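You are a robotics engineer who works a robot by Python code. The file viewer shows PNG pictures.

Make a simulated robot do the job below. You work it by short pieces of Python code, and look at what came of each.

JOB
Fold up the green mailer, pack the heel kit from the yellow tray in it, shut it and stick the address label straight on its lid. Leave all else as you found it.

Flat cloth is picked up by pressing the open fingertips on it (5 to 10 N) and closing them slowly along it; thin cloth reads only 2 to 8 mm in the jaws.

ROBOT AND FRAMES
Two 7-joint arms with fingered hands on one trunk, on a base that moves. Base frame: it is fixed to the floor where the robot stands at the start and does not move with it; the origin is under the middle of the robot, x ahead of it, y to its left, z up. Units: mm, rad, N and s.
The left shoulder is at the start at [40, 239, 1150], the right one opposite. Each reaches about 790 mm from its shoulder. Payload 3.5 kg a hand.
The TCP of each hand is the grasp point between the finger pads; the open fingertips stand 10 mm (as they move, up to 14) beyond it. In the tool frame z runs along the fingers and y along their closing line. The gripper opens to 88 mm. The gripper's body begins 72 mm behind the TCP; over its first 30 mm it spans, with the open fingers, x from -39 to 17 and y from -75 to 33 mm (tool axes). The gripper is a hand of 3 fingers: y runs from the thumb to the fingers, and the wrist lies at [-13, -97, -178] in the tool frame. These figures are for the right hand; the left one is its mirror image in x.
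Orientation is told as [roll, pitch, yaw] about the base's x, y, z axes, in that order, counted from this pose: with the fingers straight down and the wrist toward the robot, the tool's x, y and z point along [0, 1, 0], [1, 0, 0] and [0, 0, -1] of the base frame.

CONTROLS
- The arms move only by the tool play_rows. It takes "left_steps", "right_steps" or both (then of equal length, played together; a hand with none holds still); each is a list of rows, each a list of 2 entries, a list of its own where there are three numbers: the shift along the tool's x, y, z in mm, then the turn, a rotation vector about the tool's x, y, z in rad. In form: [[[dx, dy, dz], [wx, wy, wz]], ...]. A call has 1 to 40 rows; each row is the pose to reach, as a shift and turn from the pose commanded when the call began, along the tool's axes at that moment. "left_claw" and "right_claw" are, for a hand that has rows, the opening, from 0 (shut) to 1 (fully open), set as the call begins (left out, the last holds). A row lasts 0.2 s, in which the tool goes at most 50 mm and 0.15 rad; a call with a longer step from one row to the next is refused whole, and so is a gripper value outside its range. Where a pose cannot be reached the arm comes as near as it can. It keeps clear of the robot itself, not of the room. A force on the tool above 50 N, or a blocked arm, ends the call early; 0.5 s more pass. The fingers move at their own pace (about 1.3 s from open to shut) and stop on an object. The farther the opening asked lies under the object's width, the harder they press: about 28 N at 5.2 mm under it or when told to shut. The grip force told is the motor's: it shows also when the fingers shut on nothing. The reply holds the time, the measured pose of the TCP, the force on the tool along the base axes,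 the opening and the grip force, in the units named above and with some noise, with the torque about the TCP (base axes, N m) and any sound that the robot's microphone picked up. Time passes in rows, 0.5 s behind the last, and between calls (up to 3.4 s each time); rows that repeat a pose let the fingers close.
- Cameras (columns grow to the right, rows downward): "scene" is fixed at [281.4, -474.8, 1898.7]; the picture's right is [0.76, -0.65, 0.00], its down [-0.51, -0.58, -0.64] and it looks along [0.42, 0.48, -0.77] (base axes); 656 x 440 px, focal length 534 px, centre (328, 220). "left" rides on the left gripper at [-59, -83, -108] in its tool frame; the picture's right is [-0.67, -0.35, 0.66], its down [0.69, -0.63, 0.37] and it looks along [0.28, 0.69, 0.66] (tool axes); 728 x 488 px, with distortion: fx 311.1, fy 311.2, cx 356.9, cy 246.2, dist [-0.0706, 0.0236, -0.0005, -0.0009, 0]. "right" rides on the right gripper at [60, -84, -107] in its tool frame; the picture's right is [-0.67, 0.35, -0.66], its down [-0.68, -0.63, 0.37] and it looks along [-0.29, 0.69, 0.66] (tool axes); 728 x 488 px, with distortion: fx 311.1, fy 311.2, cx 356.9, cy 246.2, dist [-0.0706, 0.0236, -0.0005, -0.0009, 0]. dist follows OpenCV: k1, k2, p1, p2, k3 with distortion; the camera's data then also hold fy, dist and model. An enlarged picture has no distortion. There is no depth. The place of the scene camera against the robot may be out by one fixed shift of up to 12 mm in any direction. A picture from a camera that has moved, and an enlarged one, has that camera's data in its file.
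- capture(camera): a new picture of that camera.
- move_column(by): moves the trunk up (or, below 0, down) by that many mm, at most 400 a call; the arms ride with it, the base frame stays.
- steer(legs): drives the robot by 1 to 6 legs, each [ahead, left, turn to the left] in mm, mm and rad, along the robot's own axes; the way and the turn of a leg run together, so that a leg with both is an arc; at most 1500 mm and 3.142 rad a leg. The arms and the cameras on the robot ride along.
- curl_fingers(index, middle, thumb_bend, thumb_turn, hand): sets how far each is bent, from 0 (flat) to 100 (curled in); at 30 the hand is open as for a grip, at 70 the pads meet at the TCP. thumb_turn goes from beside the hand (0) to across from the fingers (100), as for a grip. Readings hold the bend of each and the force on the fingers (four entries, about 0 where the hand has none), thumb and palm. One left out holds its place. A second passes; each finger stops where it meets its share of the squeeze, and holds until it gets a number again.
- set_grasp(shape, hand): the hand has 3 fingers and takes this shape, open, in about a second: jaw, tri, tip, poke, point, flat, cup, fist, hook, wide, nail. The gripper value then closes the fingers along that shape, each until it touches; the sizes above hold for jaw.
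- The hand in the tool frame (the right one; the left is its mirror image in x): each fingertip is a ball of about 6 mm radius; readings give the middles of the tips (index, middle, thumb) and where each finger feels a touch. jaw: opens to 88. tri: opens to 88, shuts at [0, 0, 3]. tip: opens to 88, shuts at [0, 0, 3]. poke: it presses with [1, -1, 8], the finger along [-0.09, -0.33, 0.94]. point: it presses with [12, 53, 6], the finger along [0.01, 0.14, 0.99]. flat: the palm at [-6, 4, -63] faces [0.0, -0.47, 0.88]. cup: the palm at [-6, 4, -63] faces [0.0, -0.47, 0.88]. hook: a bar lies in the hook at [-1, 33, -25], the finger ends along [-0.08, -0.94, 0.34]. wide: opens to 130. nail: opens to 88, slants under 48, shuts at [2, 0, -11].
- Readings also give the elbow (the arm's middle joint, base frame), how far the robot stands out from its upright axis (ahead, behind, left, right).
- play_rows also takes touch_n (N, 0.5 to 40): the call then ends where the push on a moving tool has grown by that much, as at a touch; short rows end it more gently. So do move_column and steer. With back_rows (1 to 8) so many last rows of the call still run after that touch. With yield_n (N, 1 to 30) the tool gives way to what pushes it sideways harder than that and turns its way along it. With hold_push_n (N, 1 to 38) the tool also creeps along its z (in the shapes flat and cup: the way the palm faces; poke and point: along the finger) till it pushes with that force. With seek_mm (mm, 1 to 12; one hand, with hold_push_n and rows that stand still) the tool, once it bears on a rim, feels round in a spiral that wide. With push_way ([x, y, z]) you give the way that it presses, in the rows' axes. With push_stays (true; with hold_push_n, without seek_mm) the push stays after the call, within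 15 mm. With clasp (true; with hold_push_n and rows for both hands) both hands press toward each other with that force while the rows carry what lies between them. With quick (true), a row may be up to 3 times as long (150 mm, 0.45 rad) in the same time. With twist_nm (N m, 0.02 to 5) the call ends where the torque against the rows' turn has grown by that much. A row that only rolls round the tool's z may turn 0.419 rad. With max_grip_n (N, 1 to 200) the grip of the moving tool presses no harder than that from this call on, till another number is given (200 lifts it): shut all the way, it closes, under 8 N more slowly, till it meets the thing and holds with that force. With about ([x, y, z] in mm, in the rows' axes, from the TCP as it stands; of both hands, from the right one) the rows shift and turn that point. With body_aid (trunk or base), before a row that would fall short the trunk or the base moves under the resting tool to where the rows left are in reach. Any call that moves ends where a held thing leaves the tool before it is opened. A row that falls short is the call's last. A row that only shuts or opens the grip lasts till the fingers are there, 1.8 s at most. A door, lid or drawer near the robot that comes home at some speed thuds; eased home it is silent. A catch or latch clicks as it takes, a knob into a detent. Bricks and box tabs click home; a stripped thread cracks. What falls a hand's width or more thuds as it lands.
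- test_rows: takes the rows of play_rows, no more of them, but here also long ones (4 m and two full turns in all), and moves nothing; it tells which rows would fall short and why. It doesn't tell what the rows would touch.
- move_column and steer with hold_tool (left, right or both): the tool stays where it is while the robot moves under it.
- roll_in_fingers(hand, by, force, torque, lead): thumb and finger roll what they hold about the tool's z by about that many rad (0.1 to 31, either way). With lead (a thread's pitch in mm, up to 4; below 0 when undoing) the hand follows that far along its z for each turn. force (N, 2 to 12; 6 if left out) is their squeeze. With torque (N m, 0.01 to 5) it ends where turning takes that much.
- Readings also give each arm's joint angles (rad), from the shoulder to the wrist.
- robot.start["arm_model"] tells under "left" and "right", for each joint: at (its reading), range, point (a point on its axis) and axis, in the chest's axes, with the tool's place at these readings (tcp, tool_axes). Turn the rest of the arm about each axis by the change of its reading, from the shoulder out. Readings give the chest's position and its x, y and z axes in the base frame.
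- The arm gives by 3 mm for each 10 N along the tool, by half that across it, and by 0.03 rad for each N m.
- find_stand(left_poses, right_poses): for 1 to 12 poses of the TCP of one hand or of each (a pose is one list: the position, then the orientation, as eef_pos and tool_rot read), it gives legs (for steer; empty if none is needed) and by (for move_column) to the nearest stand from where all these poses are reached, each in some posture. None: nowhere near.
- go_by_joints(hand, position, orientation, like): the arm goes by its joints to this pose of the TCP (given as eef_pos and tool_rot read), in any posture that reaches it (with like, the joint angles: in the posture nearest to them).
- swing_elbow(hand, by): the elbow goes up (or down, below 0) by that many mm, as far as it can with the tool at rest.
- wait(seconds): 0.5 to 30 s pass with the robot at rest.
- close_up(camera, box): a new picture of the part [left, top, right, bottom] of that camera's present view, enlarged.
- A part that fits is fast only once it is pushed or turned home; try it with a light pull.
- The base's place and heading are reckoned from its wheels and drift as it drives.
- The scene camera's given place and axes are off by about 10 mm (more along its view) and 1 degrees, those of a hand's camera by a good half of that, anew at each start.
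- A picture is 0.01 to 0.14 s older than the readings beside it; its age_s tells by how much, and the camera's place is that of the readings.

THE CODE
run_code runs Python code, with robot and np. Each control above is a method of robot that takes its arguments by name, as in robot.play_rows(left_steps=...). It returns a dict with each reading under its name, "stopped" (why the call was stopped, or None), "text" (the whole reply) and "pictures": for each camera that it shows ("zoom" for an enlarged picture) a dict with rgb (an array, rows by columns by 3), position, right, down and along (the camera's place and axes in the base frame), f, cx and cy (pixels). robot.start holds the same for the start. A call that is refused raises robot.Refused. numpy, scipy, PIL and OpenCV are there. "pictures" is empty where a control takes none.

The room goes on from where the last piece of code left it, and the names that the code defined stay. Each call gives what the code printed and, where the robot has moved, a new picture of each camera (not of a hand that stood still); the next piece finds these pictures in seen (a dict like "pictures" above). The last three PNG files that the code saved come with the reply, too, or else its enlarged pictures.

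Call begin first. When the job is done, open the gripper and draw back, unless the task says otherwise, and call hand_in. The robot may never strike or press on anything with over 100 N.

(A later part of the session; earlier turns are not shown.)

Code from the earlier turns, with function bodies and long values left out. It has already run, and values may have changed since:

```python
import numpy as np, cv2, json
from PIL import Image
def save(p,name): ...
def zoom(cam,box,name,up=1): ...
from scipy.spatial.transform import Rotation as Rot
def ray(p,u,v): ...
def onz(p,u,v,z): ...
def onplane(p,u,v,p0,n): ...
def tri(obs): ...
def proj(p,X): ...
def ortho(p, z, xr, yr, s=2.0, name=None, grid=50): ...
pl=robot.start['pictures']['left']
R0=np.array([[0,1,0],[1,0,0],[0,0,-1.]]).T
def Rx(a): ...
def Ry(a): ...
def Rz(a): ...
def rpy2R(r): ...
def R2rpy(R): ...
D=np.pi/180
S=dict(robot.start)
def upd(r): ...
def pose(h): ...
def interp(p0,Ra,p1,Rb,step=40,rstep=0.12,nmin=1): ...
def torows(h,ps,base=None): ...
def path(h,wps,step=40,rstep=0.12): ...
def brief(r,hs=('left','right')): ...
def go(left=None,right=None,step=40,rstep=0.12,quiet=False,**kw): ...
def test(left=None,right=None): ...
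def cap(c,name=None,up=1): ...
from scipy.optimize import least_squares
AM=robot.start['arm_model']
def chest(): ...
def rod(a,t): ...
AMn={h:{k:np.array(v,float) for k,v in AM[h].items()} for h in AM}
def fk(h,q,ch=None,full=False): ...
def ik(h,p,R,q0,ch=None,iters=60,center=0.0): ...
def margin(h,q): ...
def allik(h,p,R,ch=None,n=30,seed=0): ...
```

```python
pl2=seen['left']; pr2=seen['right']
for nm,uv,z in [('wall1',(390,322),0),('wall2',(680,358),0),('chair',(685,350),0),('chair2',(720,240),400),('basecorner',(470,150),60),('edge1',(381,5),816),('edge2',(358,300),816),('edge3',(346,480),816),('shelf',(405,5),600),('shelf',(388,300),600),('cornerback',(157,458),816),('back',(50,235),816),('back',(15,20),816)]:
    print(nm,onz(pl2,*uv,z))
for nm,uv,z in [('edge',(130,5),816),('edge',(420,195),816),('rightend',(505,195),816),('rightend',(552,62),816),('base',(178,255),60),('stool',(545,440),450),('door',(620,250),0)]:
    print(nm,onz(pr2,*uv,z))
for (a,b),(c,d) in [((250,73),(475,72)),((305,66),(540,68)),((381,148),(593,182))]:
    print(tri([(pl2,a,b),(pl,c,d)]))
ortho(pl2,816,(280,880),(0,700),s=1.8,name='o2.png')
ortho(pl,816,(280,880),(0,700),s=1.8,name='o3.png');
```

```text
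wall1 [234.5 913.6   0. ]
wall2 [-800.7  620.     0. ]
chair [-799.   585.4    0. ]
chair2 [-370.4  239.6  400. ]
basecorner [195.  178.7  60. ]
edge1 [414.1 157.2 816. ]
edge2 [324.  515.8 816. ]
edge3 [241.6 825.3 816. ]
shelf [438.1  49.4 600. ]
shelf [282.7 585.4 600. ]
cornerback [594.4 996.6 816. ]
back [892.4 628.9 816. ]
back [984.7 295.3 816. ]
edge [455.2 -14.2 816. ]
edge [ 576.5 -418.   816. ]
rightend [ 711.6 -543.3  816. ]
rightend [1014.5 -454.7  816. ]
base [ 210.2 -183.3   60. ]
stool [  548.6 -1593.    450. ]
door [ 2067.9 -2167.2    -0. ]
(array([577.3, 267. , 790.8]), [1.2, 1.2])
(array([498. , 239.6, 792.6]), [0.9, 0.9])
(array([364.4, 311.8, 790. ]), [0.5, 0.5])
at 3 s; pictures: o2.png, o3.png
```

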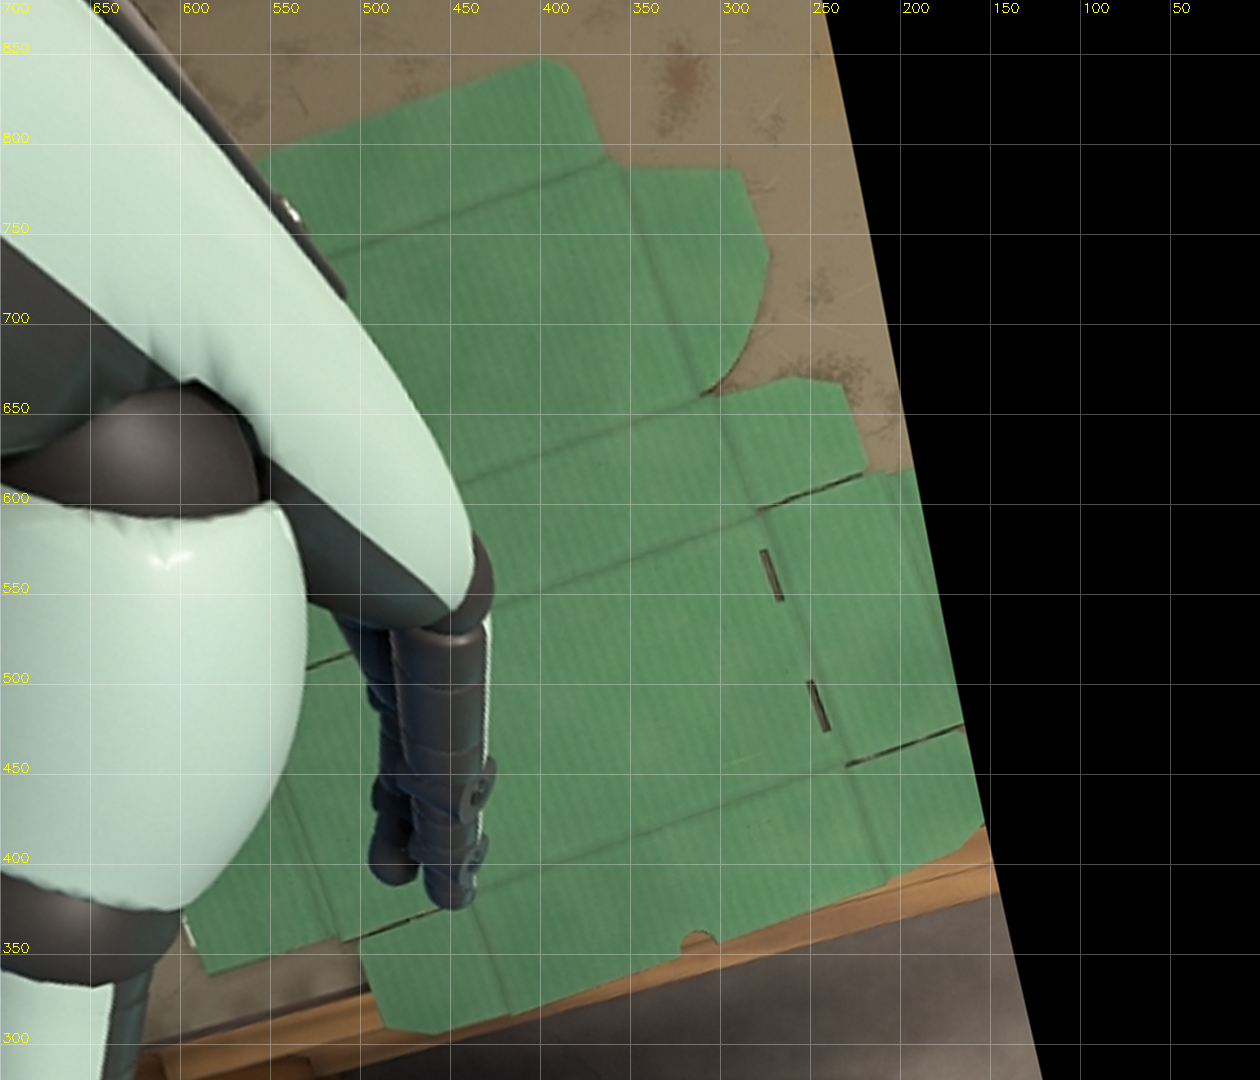

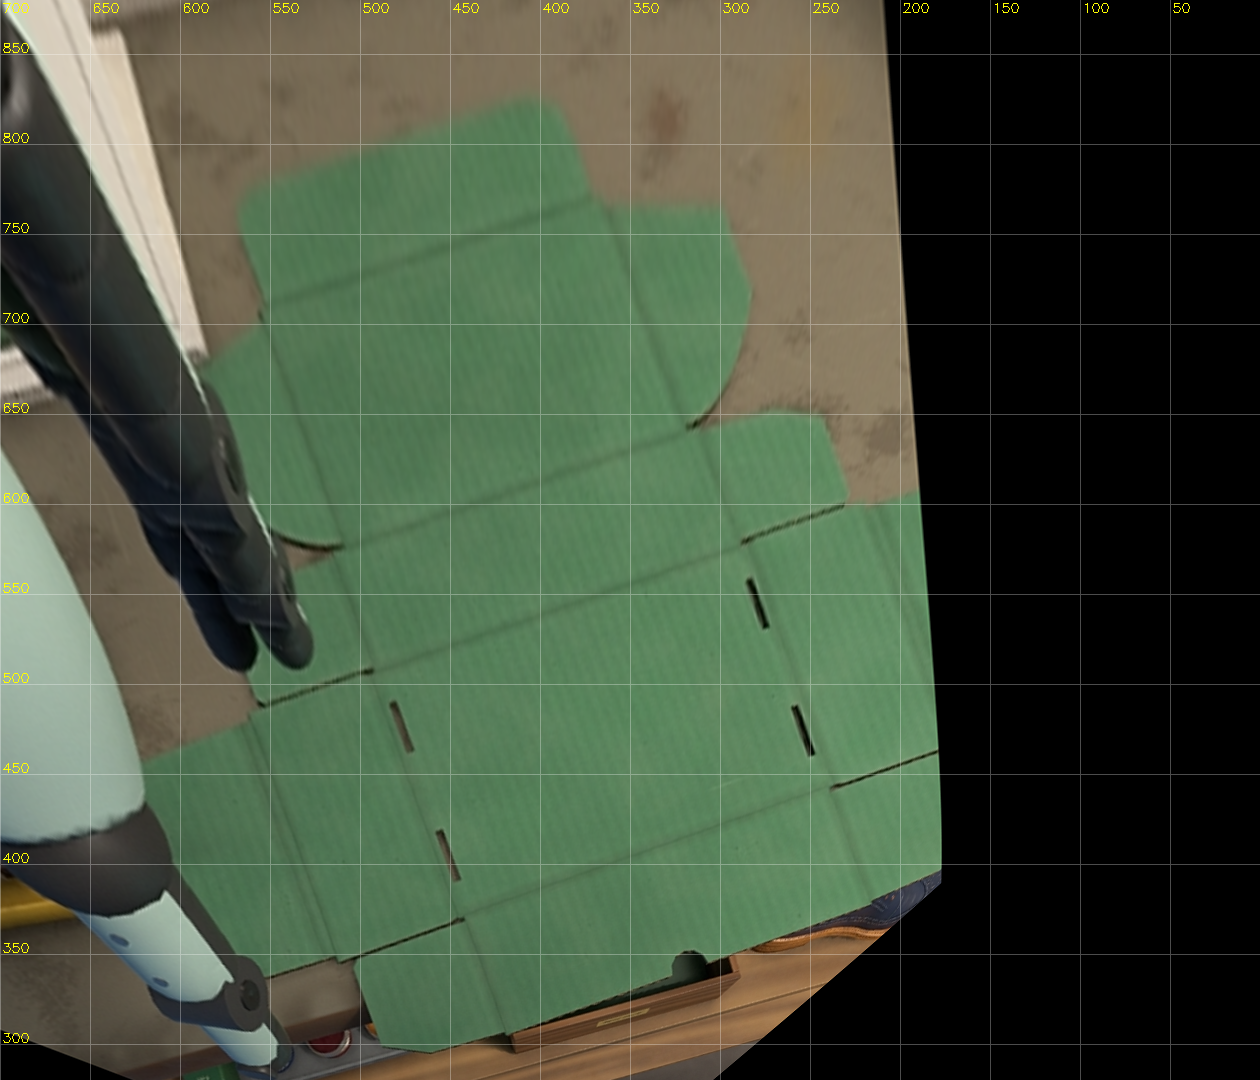

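```python
import time
print(S['chest position'],S['chest axes'],S['robot x, y, heading'],S['trunk travel left (down, up)'])
q0=np.array([0.3,0.8,0.2,1.8,1.64,-1.5,1.0])
C0=np.array(robot.start['chest axes']).T
t0=time.time()
for zc in (1150,1250,1350):
  for xd in (420,500,580):
    row=[]
    for (du,dv,dz,rpy) in [(0,30,20,(0,0,0)),(0,30,20,(0,0,-60)),(0,100,20,(0,0,-90)),(0,100,20,(0,0,-130)),(0,100,20,(0,0,45)),(0,200,10,(0,-45,-90)),(-130,50,0,(0,-70,0)),(300,100,10,(0,0,0)),(200,200,10,(0,-45,-90)),(0,60,100,(0,30,-90))]:
        q,ep,er=ik('left',np.array([xd+du,dv,795.+dz]),rpy2R(np.array(rpy)*D),q0,(np.array([14,0,zc]),C0),center=0.3)
        row.append('  x  ' if ep>2 or er>0.02 else '%5.2f'%margin('left',q))
    print(zc,xd,' '.join(row))
print(time.time()-t0)
```

```text
[14.6, 0.0, 1148.7] [[0.99, -0.0001, -0.1408], [0.0001, 1.0, 0.0], [0.1408, 0.0, 0.99]] [-4.9, 1.7, 0.003] [-225.0, 230.0]
1150 420  0.50  0.54  0.67  0.63  0.15  0.34  0.57  0.17   x    0.69
1150 500  0.71  0.87  0.98  0.61  0.22  0.43  0.50   x     x    0.88
1150 580  0.72  0.78  0.77   x    0.35   x    0.47   x     x    0.75
1250 420  0.59  0.79  0.92  0.85  0.30  0.48  0.48   x     x    0.83
1250 500  0.63  0.76  0.79  0.66  0.35   x    0.45   x     x    0.85
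1250 580  0.61  0.64  0.42   x    0.42   x    0.41   x     x    0.59
1350 420  0.56  0.71  0.74  0.64  0.36   x     x     x     x    0.82
1350 500  0.54  0.63  0.59   x    0.37   x     x     x     x    0.66
1350 580  0.41   x     x     x     x     x     x     x     x     x  
2.812288284301758
at 3 s; pictures: none, as the robot has not moved
```

```python
qN=np.array([0.3,0.8,0.2,1.8,1.64,-1.5,1.0])
def goj(h,p,R,q0=None,center=0.3):
    q,ep,er=ik(h,np.array(p,float),R,qN if q0 is None else q0,center=center)
    print('like',np.round(q,2).tolist(),round(ep,1),round(er,3))
    r=upd(robot.go_by_joints(hand=h,position=list(map(float,p)),orientation=R2rpy(R).tolist(),like=q.tolist())); brief(r,[h]); print(S[h+'_joint angles'],S[h+'_elbow']); return r
r=goj('right',[400,-280,1020],rpy2R([0,0,20*D]))
r=goj('left',[400,280,1020],rpy2R([0,0,-20*D]))
print(S['stands out'])
```

```text
like [0.41, 1.63, -0.06, 2.38, 1.75, -1.32, 1.02] 0.0 0.0
t=7.7 stopped=None
 right: p=[ 400.3 -279.7 1019.8] rpy=[-0.2  0.  20. ] F=[ 0.2 -0.5 -0.1] open=87.9 grip=0.0 ff=[0.1, 0.0, 0.0, 0.0, 0.0, 0.0]
[0.414, 1.667, -0.089, 2.386, 1.731, -1.276, 1.021] [114.5, -531.9, 1180.8]
like [0.4, 1.62, -0.06, 2.38, 1.74, -1.32, 1.02] 0.0 0.0
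t=9.8 stopped=None
 left: p=[ 399.8  279.6 1019.4] rpy=[  0.3   0.1 -19.7] F=[ 0.  -0.1  0.4] open=87.7 grip=0.0 ff=[0.0, 0.1, 0.1, 0.1, 0.0, 0.0]
[0.407, 1.682, -0.063, 2.388, 1.754, -1.276, 1.023] [113.0, 533.7, 1181.6]
[466.0, 230.0, 603.0, 603.0]
at 10 s; pictures: scene, right, left
```

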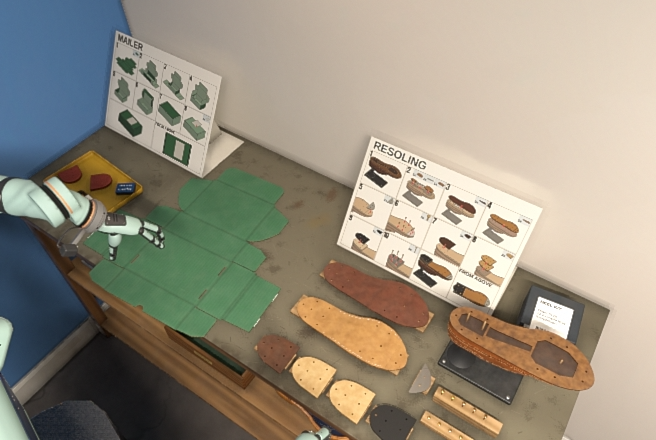

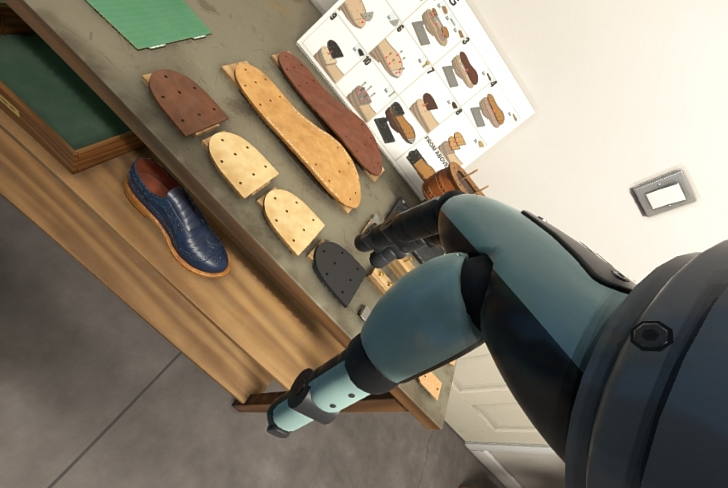

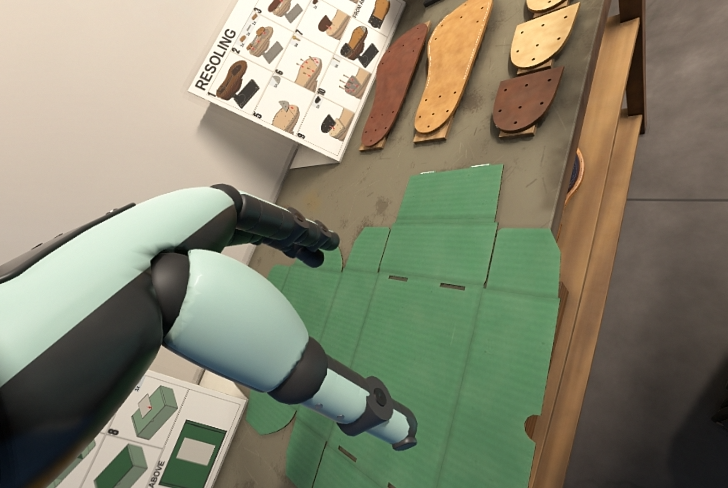

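```python
r=upd(robot.move_column(by=60)); brief(r)
r=go(left=[([430,230,1030],rpy2R([0,0,-15*D]))],right=[([430,-230,1030],rpy2R([0,0,15*D]))])
print(S['stands out'])
n=np.array([0.968,0.25]); t=np.array([-0.25,0.968])
tgt=110*n+165*t; x,y,hd=S['robot x, y, heading']
d=Rz(-0.262)[:2,:2]@(tgt-[x,y]); print(d)
r=upd(robot.steer(legs=[[0,0,0.262-hd],[float(d[0]),float(d[1]),0]])); brief(r); print(S['robot x, y, heading'],S['stands out'])
```

```text
t=11.1 stopped=None
 left: p=[ 399.4  280.5 1078.4] rpy=[  0.   -0.1 -20.1] F=[0.1 0.2 0.2] open=87.7 grip=0.2 ff=[0.0, 0.0, 0.0, 0.1, 0.0, 0.1]
 right: p=[ 400.8 -280.8 1080.2] rpy=[-0.1 -0.2 20. ] F=[0.1 0.1 0.4] open=87.9 grip=0.0 ff=[0.0, 0.0, 0.0, 0.1, 0.0, 0.0]
t=12.9 stopped=None
 left: p=[ 432.6  230.1 1031.7] rpy=[  0.1   0.2 -14.9] F=[ 0.2 -0.6 -0.8] open=87.7 grip=0.0 ff=[0.1, 0.0, 0.1, 0.1, 0.1, 0.0]
 right: p=[ 429.2 -230.1 1029.3] rpy=[ 0.1  0.3 15.2] F=[0.1 0.4 0.3] open=87.9 grip=0.2 ff=[0.1, 0.0, 0.1, 0.1, 0.1, 0.0]
  >> left joints allow a turn about the tool's z of: [2.094, -1.047] | right joints allow a turn about the tool's z of: [1.047, -2.094]
[499.0, 230.0, 573.0, 574.0]
[115.8 161. ]
t=15.9 stopped=None
 left: p=[ 428.3  521.2 1030.2] rpy=[0.1 0.2 0.3] F=[ 0.1  1.1 -0.2] open=87.7 grip=0.1 ff=[0.0, 0.0, 0.0, 0.1, 0.0, 0.0]
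 right: p=[ 544.8   76.5 1029.6] rpy=[ 0.1  0.3 30. ] F=[0.5 0.3 0. ] open=87.9 grip=0.0 ff=[0.0, 0.1, 0.1, 0.0, 0.0, 0.0]
[67.5, 186.2, 0.264] [499.0, 258.0, 574.0, 573.0]
at 16 s; pictures: scene, right, left
```

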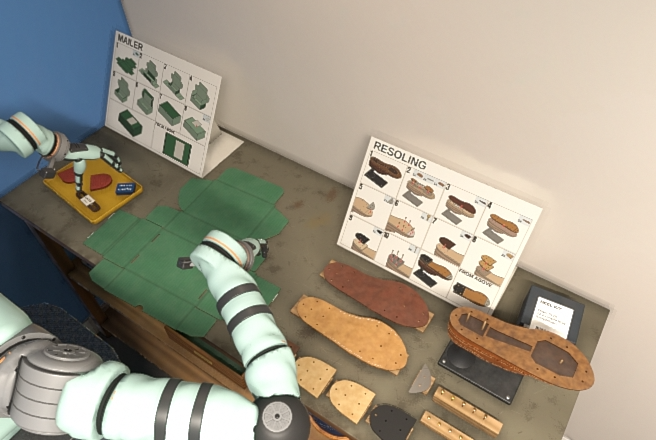

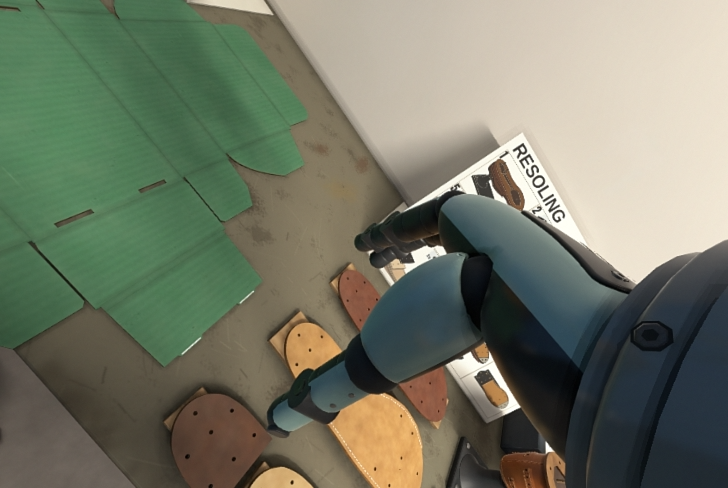

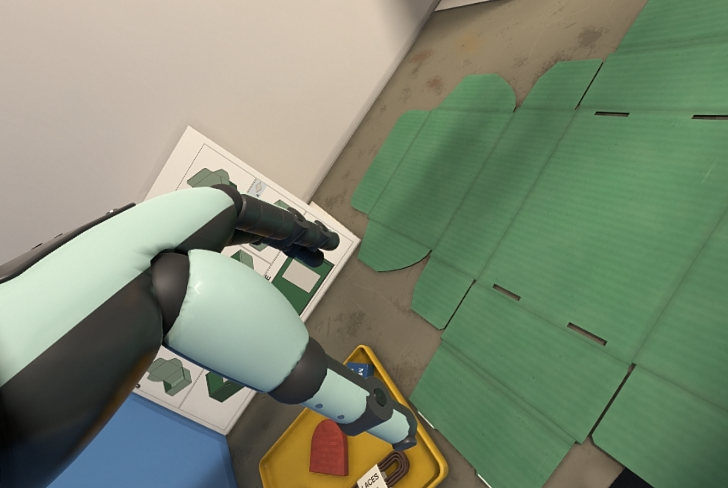

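```python
class Fr:
    def __init__(s,o,yaw): s.o=np.array(o,float); s.yaw=yaw; s.Q=Rz(yaw)
    def P(s,*a): return s.o+s.Q@np.array(a[0] if len(a)==1 else a,float)
    def R(s,r=0,p=0,y=0): return s.Q@rpy2R(np.array([r,p,y])*D)
    def inv(s,p): return (np.array(p,float)-s.o)@s.Q
    def rpy(s,R): return R2rpy(s.Q.T@R)/D
B=Fr([497,350,795],19*D)
views=[]
def shot():
    robot.wait(seconds=0.5)
    for c in('left','right'): views.append((c,cap(c)))
shot()
for (pl_,rl),(pr_,rr) in [(((0,130,190),(0,20,-30)),((0,-170,190),(0,20,30))),
                          (((-60,120,140),(0,0,0)),((-60,-150,140),(0,0,0))),
                          (((0,130,150),(0,10,-70)),((0,-150,150),(0,10,70))),
                          (((60,140,220),(0,25,-10)),((60,-160,220),(0,25,10))),
                          (((-60,110,200),(-10,10,-45)),((-60,-130,200),(10,10,45)))]:
    r=go(left=[(B.P(pl_),B.R(*rl))],right=[(B.P(pr_),B.R(*rr))]); shot(); print(S['stands out'])
def sheet(ims,name,cols=3,s=0.7):
    ims=[cv2.resize(i,None,fx=s,fy=s,interpolation=cv2.INTER_AREA) for i in ims]
    h=max(i.shape[0] for i in ims); w=max(i.shape[1] for i in ims)
    rows=(len(ims)+cols-1)//cols; o=np.zeros((rows*h,cols*w,3),np.uint8)
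    for k,i in enumerate(ims): o[k//cols*h:k//cols*h+i.shape[0],k%cols*w:k%cols*w+i.shape[1]]=i
    Image.fromarray(o).save(name)
sheet([v[1]['rgb'] for v in views],'s.png',4,0.55)
```

```text
t=17.8 stopped=None
 left: p=[454.3 471.  986.4] rpy=[  0.3  20.1 -11.1] F=[-0.2  0.6 -0.2] open=87.7 grip=0.1 ff=[0.0, 0.1, 0.0, 0.0, 0.0, 0.1]
 right: p=[551.5 187.8 985.7] rpy=[-0.1 19.8 49. ] F=[-0.4  0.5 -0.1] open=87.9 grip=0.0 ff=[0.0, 0.0, 0.1, 0.0, 0.0, 0.0]
  >> left joints allow a turn about the tool's z of: [1.571, -2.094] | right joints allow a turn about the tool's z of: [2.094, -1.571]
[535.0, 258.0, 510.0, 464.0]
t=20.8 stopped=None
 left: p=[400.4 443.2 934.9] rpy=[-0.3  0.1 19.1] F=[-0.9  0.1  0.5] open=87.7 grip=0.1 ff=[0.1, 0.1, 0.0, 0.1, 0.0, 0.0]
 right: p=[489.1 189.9 935.1] rpy=[-0.1  0.3 18.7] F=[1.2 0.4 0.4] open=87.9 grip=0.2 ff=[0.1, 0.1, 0.0, 0.0, 0.0, 0.1]
  >> left joints allow a turn about the tool's z of: [5.585, -0.349] | right joints allow a turn about the tool's z of: [0.524, -5.585]
[470.0, 258.0, 519.0, 472.0]
t=24.1 stopped=None
 left: p=[454.6 473.1 945.2] rpy=[  0.2   9.9 -51.1] F=[-0.4 -0.1  0.1] open=87.7 grip=0.1 ff=[0.1, 0.0, 0.0, 0.0, 0.0, 0.0]
 right: p=[543.8 206.5 946.1] rpy=[-0.1  9.7 89. ] F=[ 0.8 -0.3  0.1] open=87.9 grip=0.0 ff=[0.0, 0.1, 0.0, 0.0, 0.0, 0.0]
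  >> left joints allow a turn about the tool's z of: [1.571, -1.745] | right joints allow a turn about the tool's z of: [1.92, -1.571]
[511.0, 258.0, 531.0, 472.0]
t=26.9 stopped=None
 left: p=[ 508.   502.1 1013.2] rpy=[ 0.  25.2  9.2] F=[-0.9  0.4 -0.2] open=87.7 grip=0.0 ff=[0.1, 0.0, 0.0, 0.0, 0.0, 0.0]
 right: p=[ 608.3  219.9 1012.1] rpy=[-0.2 25.2 29.3] F=[-0.9  0.3  0.3] open=87.9 grip=0.0 ff=[0.0, 0.0, 0.0, 0.1, 0.1, 0.1]
  >> left joints allow a turn about the tool's z of: [1.571, -1.571] | right joints allow a turn about the tool's z of: [1.571, -1.571]
[602.0, 258.0, 485.0, 411.0]
t=29.2 stopped=None
 left: p=[405.2 434.3 996. ] rpy=[-10.1   9.9 -26. ] F=[ 0.   0.5 -0.9] open=87.7 grip=0.0 ff=[0.0, 0.0, 0.0, 0.0, 0.0, 0.0]
 right: p=[481.4 208.1 995. ] rpy=[10.   9.9 63.5] F=[ 0.3  0.6 -0.2] open=87.9 grip=0.0 ff=[0.0, 0.0, 0.0, 0.0, 0.0, 0.1]
  >> left joints allow a turn about the tool's z of: [1.571, -2.269] | right joints allow a turn about the tool's z of: [2.269, -1.571]
[465.0, 258.0, 544.0, 493.0]
at 30 s; pictures: scene, right, left, s.png
```

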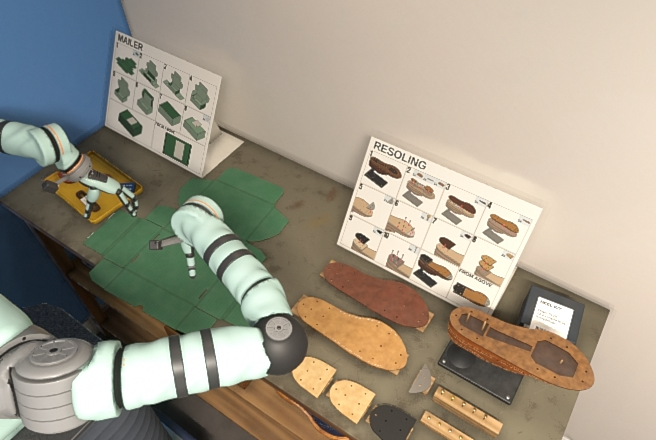

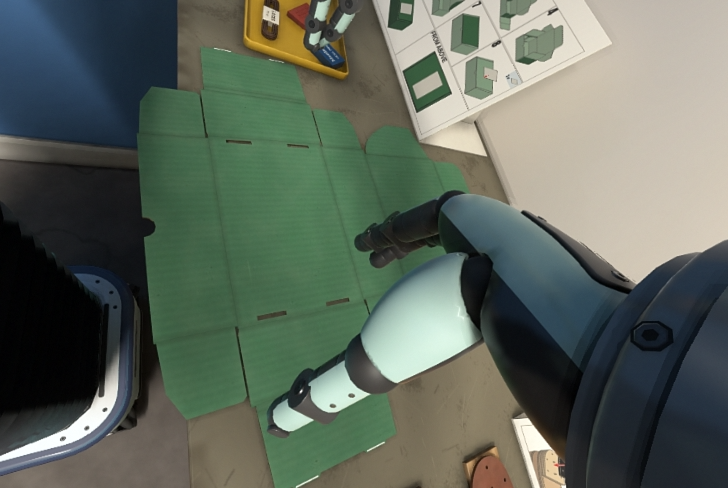

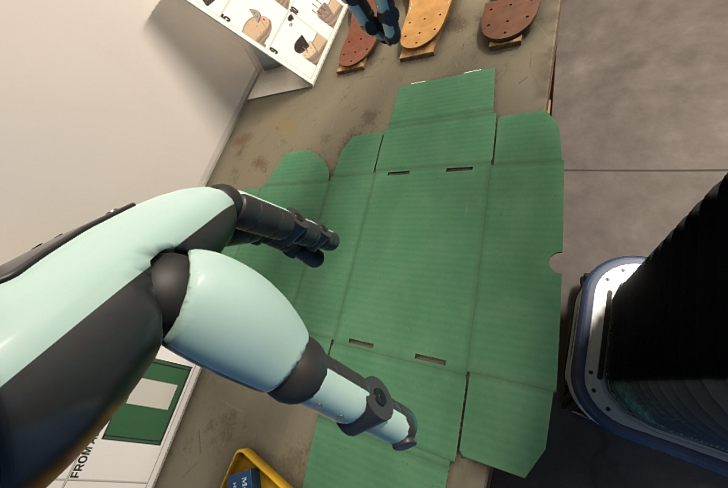

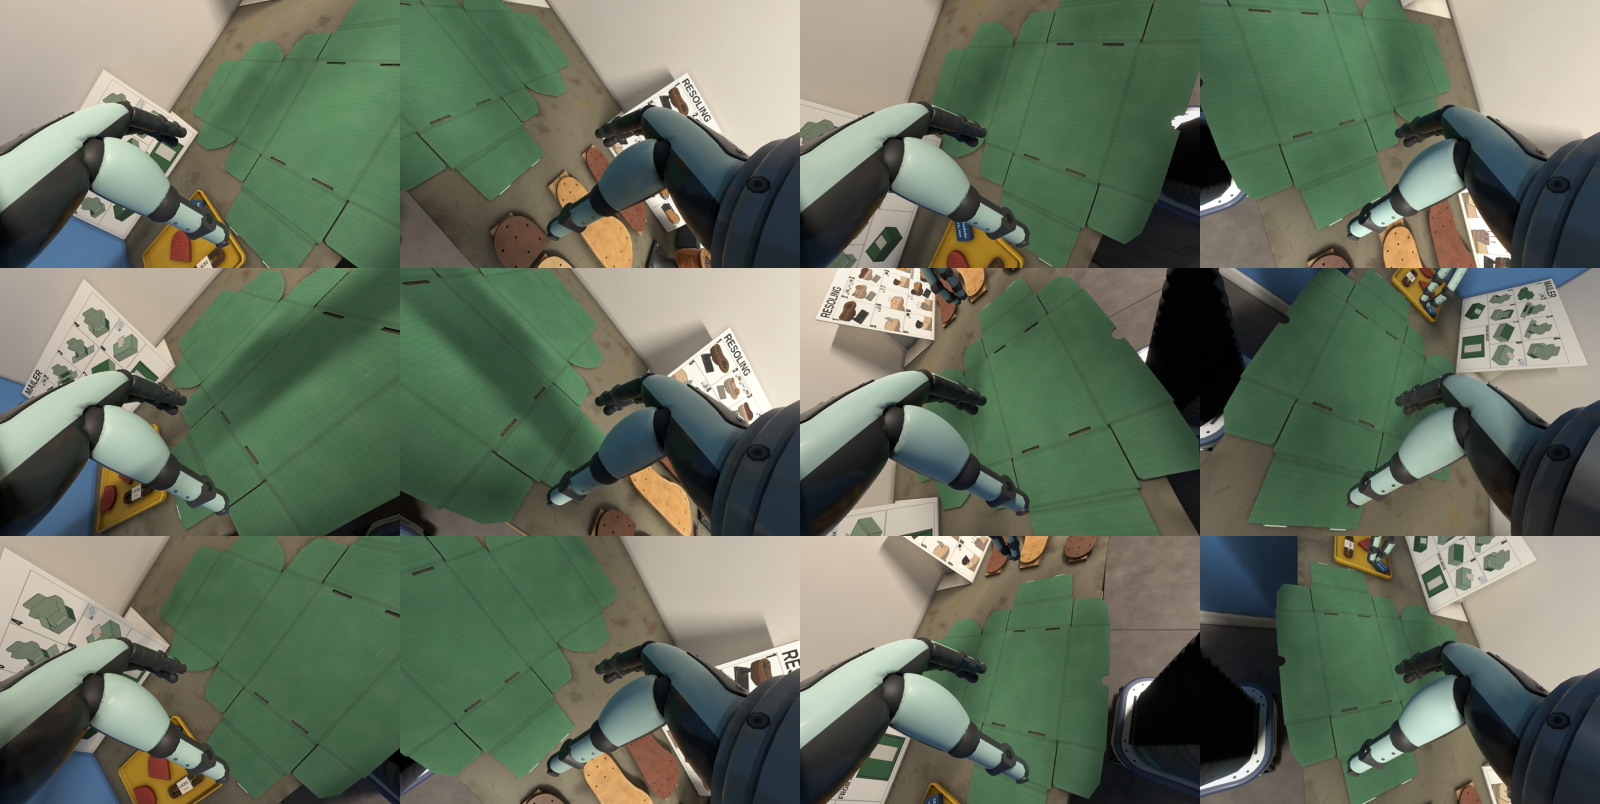

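```python
def orthoF(p,F,w,ur,vr,s=2.0,name=None,grid=50):
    H=int((ur[1]-ur[0])*s); W=int((vr[1]-vr[0])*s)
    vv,uu=np.mgrid[0:H,0:W]
    X=np.stack([ur[1]-vv/s,vr[1]-uu/s,np.full(vv.shape,w)],-1).reshape(-1,3)@F.Q.T+F.o
    uv=proj(p,X).reshape(H,W,2).astype(np.float32)
    im=cv2.remap(p['rgb'],uv[...,0],uv[...,1],cv2.INTER_CUBIC).copy()
    if grid:
        ov=im.copy()
        for x in range(int(np.ceil(ur[0]/grid))*grid,int(ur[1])+1,grid):
            v=int((ur[1]-x)*s); cv2.line(ov,(0,v),(W,v),(255,255,255),1)
            for I in(im,ov): cv2.putText(I,str(x),(2,v-2),0,0.45,(255,255,0),1)
        for y in range(int(np.ceil(vr[0]/grid))*grid,int(vr[1])+1,grid):
            u=int((vr[1]-y)*s); cv2.line(ov,(u,0),(u,H),(255,255,255),1)
            for I in(im,ov): cv2.putText(I,str(y),(u+2,12),0,0.45,(255,255,0),1)
        im=cv2.addWeighted(im,0.75,ov,0.25,0)
    if name: Image.fromarray(im).save(name)
    return im
feat={'s1':(39,108),'s2':(-39,108),'s3':(39,-108),'s4':(-39,-108),'t1':(39,268),'t2':(-39,268),'t3':(39,-268),'t4':(-39,-268)}
obs=[];dbg=[]
for vi,(c,p) in enumerate(views):
    for k,(u,v) in feat.items():
        s=4; im=orthoF(p,B,0,(u-36,u+36),(v-26,v+26),s,grid=0).astype(float)
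        g=(im[...,1]-im[...,0])/(im[...,1]+10)
        if k[0]=='s':
            gm=np.median(g); m=(g<gm*0.55)|(im[...,1]<0.5*np.median(im[...,1])); lo,hi=50,260
        else:
            m=(im[...,2]>1.45*np.median(im[...,2]))&(im.min(-1)>115); lo,hi=25,200
        nl,lab,st,ce=cv2.connectedComponentsWithStats(m.astype(np.uint8))
        best=None
        for j in range(1,nl):
            x,y,w,h,a=st[j]
            if lo<a/s/s<hi and 20<h/s<36 and w/s<10 and x>0 and y>0 and x+w<m.shape[1] and y+h<m.shape[0]: best=j
        if best:
            X=B.P(u+36-ce[best][1]/s,v+26-ce[best][0]/s,0); obs.append((vi,k,proj(p,X)[0])); print(vi,c,k,B.inv(X)[:2],st[best][2:4]/s)
```

```text
0 left s1 [ 34.4 127.9] [ 5.5 31.8]
0 left s2 [-46.7 126.3] [ 6.  32.5]
0 left s3 [ 37.6 -97.5] [ 5.2 31.5]
1 right s3 [ 34.2 -97.4] [ 6. 31.]
1 right s4 [-44. -99.] [ 6.  31.5]
1 right t3 [  37.7 -256.6] [ 2.5 23.5]
1 right t4 [ -40.4 -258.3] [ 2.8 23.5]
2 left s1 [ 37.  128.9] [ 6.  32.2]
2 left s2 [-44.7 127.4] [ 6.2 32.8]
2 left s3 [ 40.6 -99.1] [ 5.8 32. ]
2 left s4 [ -41.1 -100.5] [ 5.2 32.5]
3 right s1 [ 28.3 121. ] [ 5.8 30.2]
3 right s2 [-49.8 119.1] [ 6. 31.]
3 right s3 [ 33.9 -98.9] [ 5.8 30.2]
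3 right s4 [ -45.1 -100.7] [ 5.8 30.8]
3 right t3 [  38.9 -259.5] [ 2.8 21.5]
3 right t4 [ -41.8 -261.2] [ 2.8 23.5]
4 left s2 [-47.2 130. ] [ 6.5 33.2]
4 left s3 [ 37.5 -97.5] [ 5.8 32. ]
5 right s1 [ 28.4 123.1] [ 5.5 30.8]
5 right s3 [ 34.  -94.7] [ 5.5 30.5]
5 right s4 [-44.4 -96.6] [ 5.8 30.8]
6 left s1 [ 41.8 123.4] [ 5.5 32.5]
6 left s2 [-40.5 122.2] [ 5.8 32.8]
6 left s3 [  45.6 -105.8] [ 5.  31.5]
6 left s4 [ -36.9 -106.3] [ 5. 32.]
7 right s1 [ 29.5 118.9] [ 6. 30.]
7 right s2 [-48.6 116.9] [ 7.  29.8]
7 right s3 [  34.5 -101.1] [ 5.8 31.2]
7 right s4 [ -43.9 -102.8] [ 5.8 31.2]
7 right t3 [  38.1 -261.2] [ 2.  23.5]
7 right t4 [ -40.8 -262.8] [ 1.8 23.2]
8 left s1 [ 31.2 130. ] [ 6.2 32. ]
8 left s2 [-50.2 128.7] [ 6.5 32.5]
8 left s3 [ 35.1 -96.6] [ 5.5 32. ]
9 right s1 [ 24.7 123.9] [ 5.5 31. ]
9 right s3 [ 30.3 -95.6] [ 5.8 31. ]
9 right s4 [-49.1 -97.4] [ 5.8 31.2]
9 right t3 [  33.  -256.1] [ 3. 23.]
9 right t4 [ -46.1 -257.9] [ 2.5 23.2]
10 left s1 [ 40.9 129.2] [ 5.5 32.5]
10 left s2 [-40.7 127.7] [ 6. 32.]
10 left s3 [ 44.6 -97.5] [ 5.5 30.8]
10 left s4 [-37.  -98.5] [ 5.2 31.8]
10 left t3 [  46.6 -260.6] [ 3.8 23.5]
10 left t4 [ -34.7 -261.3] [ 4. 23.]
11 right s1 [ 26.4 121.1] [ 6. 29.]
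11 right s2 [-51.7 119.4] [ 6.8 30.2]
11 right s3 [ 31.7 -97.8] [ 6.  29.8]
11 right s4 [-46.7 -99.6] [ 6. 31.]
11 right t2 [-55.3 277.8] [ 4.2 23.2]
11 right t3 [  35.8 -257.8] [ 2.5 23.5]
11 right t4 [ -43.  -259.5] [ 2.5 23.5]
at 30 s; pictures: none, as the robot has not moved
```

```python
def shape(h,s):
    r=upd(robot.set_grasp(shape=s,hand=h)); print(h,s,S[h+'_fingertips'],S[h+'_bend']); return r
def tips(h):
    p,R=pose(h); return np.array(S[h+'_fingertips'])@R.T+p
shape('right','poke')
go(right=[(B.P(0,-40,50),B.R(0,0,45))],left=[(B.P(-40,170,120),B.R(0,-10,-70))])
r=go(right=[(B.P(0,-40,22),None)],touch_n=2,quiet=True)
r=go(right=[(B.P(0,-40,-15),None)],step=1.5,touch_n=2); print(tips('right'))
r=upd(robot.wait(seconds=0.6)); brief(r,['right']); print(tips('right'))
```

```text
right poke [[1.8, 3.6, 4.1], [-8.1, -3.0, -34.2], [9.5, 1.8, -32.8]] [69.0, 89.0, 100.0, 94.0]
t=32.8 stopped=None
 left: p=[402.7 499.8 915.8] rpy=[  0.1 -10.1 -51.3] F=[ 0.1 -0.1 -0.2] open=87.7 grip=0.1 ff=[0.1, 0.1, 0.1, 0.1, 0.0, 0.0]
 right: p=[509.3 311.8 845.8] rpy=[-0.1  0.2 64.3] F=[-0.4 -0.4 -0.1] open=0.0 grip=0.0 ff=[0.0, 0.0, 0.1, 0.0, 0.0, 0.1]
  >> left joints allow a turn about the tool's z of: [4.014, -0.175] | right joints allow a turn about the tool's z of: [1.745, -2.094]
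t=36.1 stopped=stopped in row 6 (right hand): the force on the tool changed by as much as was asked; the commanded pose now lies on the row's line, as far along as the tool got
 right: p=[509.6 313.4 811.4] rpy=[-0.1  0.2 64.3] F=[-1.  -0.6  2.6] open=0.0 grip=0.1 ff=[2.4, 0.1, 0.0, 0.1, 0.0, 0.1]
  >> right joints allow a turn about the tool's z of: [1.745, -1.745] | stopped in row 6 (right hand): the force on the tool changed by as much as was asked; the commanded pose now lies on the row's line, as far along as the tool got
[[506.8 312.7 810.3]
 [515.5 306.2 851. ]
 [504.3 312.7 845.1]]
t=36.7 stopped=None
 right: p=[511.9 313.  812.3] rpy=[-0.1  0.2 64.3] F=[-0.3 -1.5  3.2] open=0.0 grip=0.1 ff=[3.1, 0.0, 0.0, 0.0, 0.1, 0.0]
[[509.1 312.3 811.2]
 [517.8 305.8 851.9]
 [506.6 312.3 846. ]]
at 37 s; pictures: scene, right, left
```

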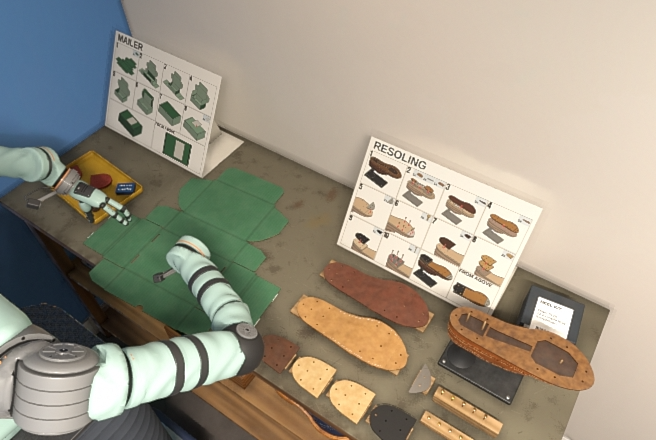

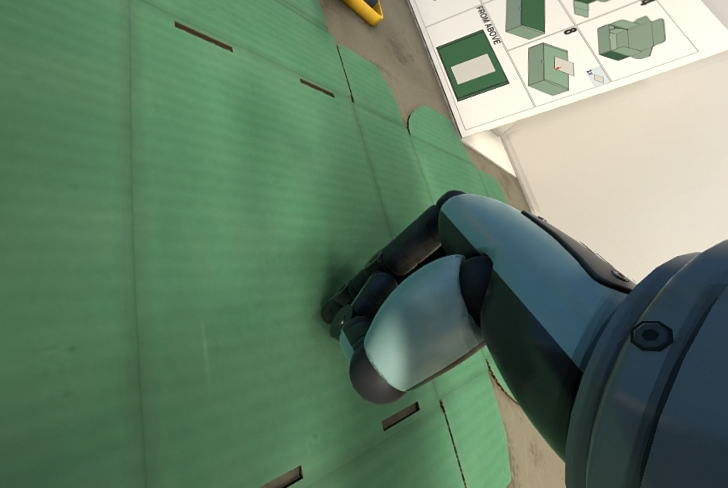

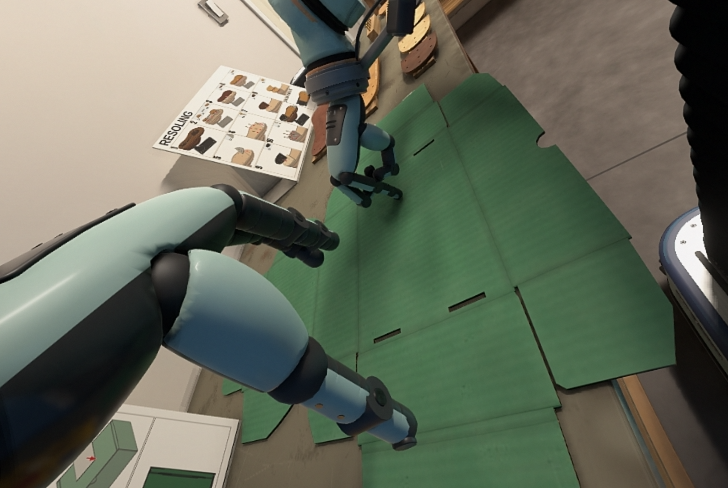

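```python
def avg(h,n=4):
    T=[];Pp=[];Ff=[]
    for i in range(n):
        upd(robot.wait(seconds=0.5)); T.append(tips(h)); Pp.append(pose(h)[0]); Ff.append(S[h+'_force'])
    return np.mean(Pp,0),np.mean(T,0),np.mean(Ff,0)
print(avg('right'))
go(right=[(B.P(0,-40,45),None),(B.P(130,-230,45),B.R(0,0,20)),(B.P(130,-230,26),None)])
r=go(right=[(B.P(130,-230,0),None)],step=1.5,touch_n=2,quiet=True)
print(avg('right'))
go(right=[(B.P(130,-230,60),None),(B.P(0,-170,120),B.R(0,0,30))])
```

```text
(array([511.4, 313.7, 813.2]), array([[511.3, 315.8, 810.6],
       [517.3, 306.5, 852.9],
       [506.1, 313. , 846.9]]), array([-0.9, -0.9,  4.8]))
t=40.8 stopped=None
 right: p=[695.1 173.1 818.9] rpy=[ 0.3  0.3 38.9] F=[ 0.1 -0.5  0.2] open=0.0 grip=0.0 ff=[0.1, 0.0, 0.0, 0.0, 0.1, 0.1]
  >> right joints allow a turn about the tool's z of: [1.745, -0.873]
t=43.0 stopped=stopped in row 9 (right hand): the force on the tool changed by as much as was asked; the commanded pose now lies on the row's line, as far along as the tool got
 right: p=[694.5 174.2 809.3] rpy=[ 0.2  0.2 38.9] F=[1.4 0.5 0.5] open=0.0 grip=0.0 ff=[1.1, 0.1, 0.0, 0.1, 0.1, 0.0]
  >> right joints allow a turn about the tool's z of: [1.745, -0.873] | stopped in row 9 (right hand): the force on the tool changed by as much as was asked; the commanded pose now lies on the row's line, as far along as the tool got
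(array([694.7, 174.1, 809.6]), array([[692.5, 174.6, 807.8],
       [697.1, 164.9, 849.2],
       [689.8, 175.5, 843.4]]), array([-0.5, -0.4,  0.2]))
t=46.8 stopped=None
 right: p=[552.3 187.7 912.9] rpy=[-0.6 -0.3 48.9] F=[-0.8 -0.3 -0.9] open=0.0 grip=0.0 ff=[0.1, 0.1, 0.0, 0.1, 0.1, 0.0]
  >> right joints allow a turn about the tool's z of: [1.222, -4.712]
at 47 s; pictures: scene, right
```

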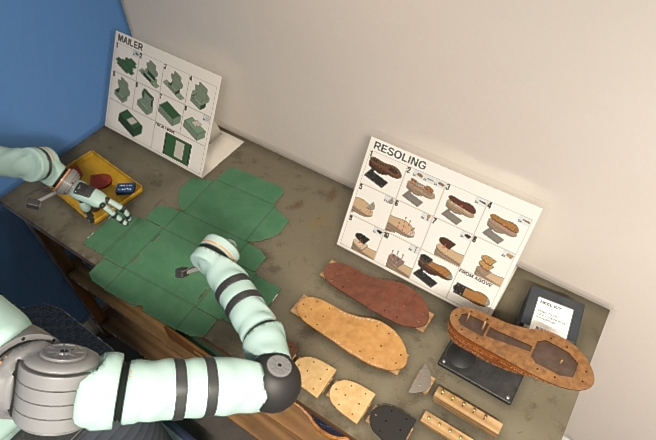

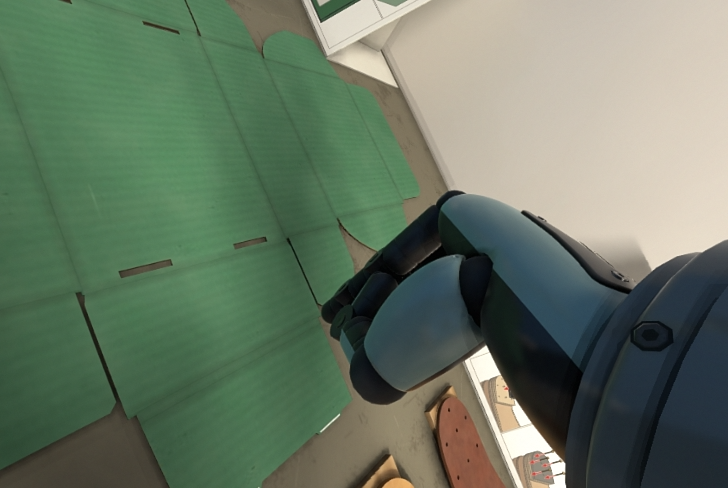

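```python
CAL={'left':np.zeros(6),'right':np.zeros(6),'scene':np.zeros(6)}
def corr(p,x):
    Rm=np.array([p['right'],p['down'],p['along']],float).T
    U,_,Vt=np.linalg.svd(Rm); Rm=U@Vt
    q=dict(p); q['position']=np.array(p['position'])+Rm@x[:3]; Rn=Rm@Rot.from_rotvec(x[3:]).as_matrix()
    q['right'],q['down'],q['along']=Rn.T; return q
keys=list(feat)
def res(x):
    c={'left':x[:6],'right':x[6:12]}; z=x[12]; P=x[13:].reshape(-1,2); out=[]
    cv=[corr(p,c[h]) for h,p in views]
    for vi,k,uv in obs:
        out+=list(proj(cv[vi],np.r_[P[keys.index(k)],z])[0]-uv)
    for h in c: out+=list(c[h][:3]/6)+list(c[h][3:]/0.012)
    out.append((z-803.7)/0.5)
    out+=list((P-P0).ravel()*1e-3)
    return np.array(out)
P0=np.array([B.P(*feat[k],0)[:2] for k in keys])
sol=least_squares(res,np.r_[np.zeros(12),803.7,P0.ravel()],loss='soft_l1',x_scale=np.r_[[1,1,1,.002,.002,.002]*2,np.ones(17)])
x=sol.x; print(x[:3],x[3:6]/D,x[6:9],x[9:12]/D,x[12],np.sqrt(np.mean(res(x)[:2*len(obs)]**2)))
CAL['left']=x[:6];CAL['right']=x[6:12]
Pf=dict(zip(keys,x[13:].reshape(-1,2)))
c=np.mean([Pf[k] for k in('s1','s2','s3','s4')],0); dv=Pf['s1']+Pf['s2']-Pf['s3']-Pf['s4']
B=Fr([c[0],c[1],804.3],np.arctan2(-dv[0],dv[1])); print(B.o,B.yaw/D)
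for k in keys: print(k,B.inv(np.r_[Pf[k],804.3]))
def cam(c): return corr(robot.capture(camera=c)['pictures'][c],CAL[c])
def sn(c): return corr(seen[c],CAL[c])
orthoF(corr(views[8][1],CAL['left']),B,0,(-170,380),(-300,300),2.2,'o1.png')
orthoF(corr(views[9][1],CAL['right']),B,0,(-170,380),(-300,300),2.2,'o2.png')
orthoF(corr(views[11][1],CAL['right']),B,0,(-170,380),(-300,300),2.2,'o3.png');
```

```text
[ 3.9 -2.1  4.8] [ 0.3  0.2 -0.7] [ 8.2 -3.6 -3.1] [ 0.1 -0.1 -0.2] 803.4281079498901 0.828729297158034
[488.9 359.3 804.3] 20.48666966117986
s1 [ 38.9 109.5   0. ]
s2 [-38.9 109.3   0. ]
s3 [  39.1 -109.4    0. ]
s4 [ -39.1 -109.5    0. ]
t1 [ 50.3 255.4   0. ]
t2 [-39.7 267.9   0. ]
t3 [  39.4 -269.3    0. ]
t4 [ -39.3 -269.3    0. ]
at 47 s; pictures: o1.png, o2.png, o3.png
```

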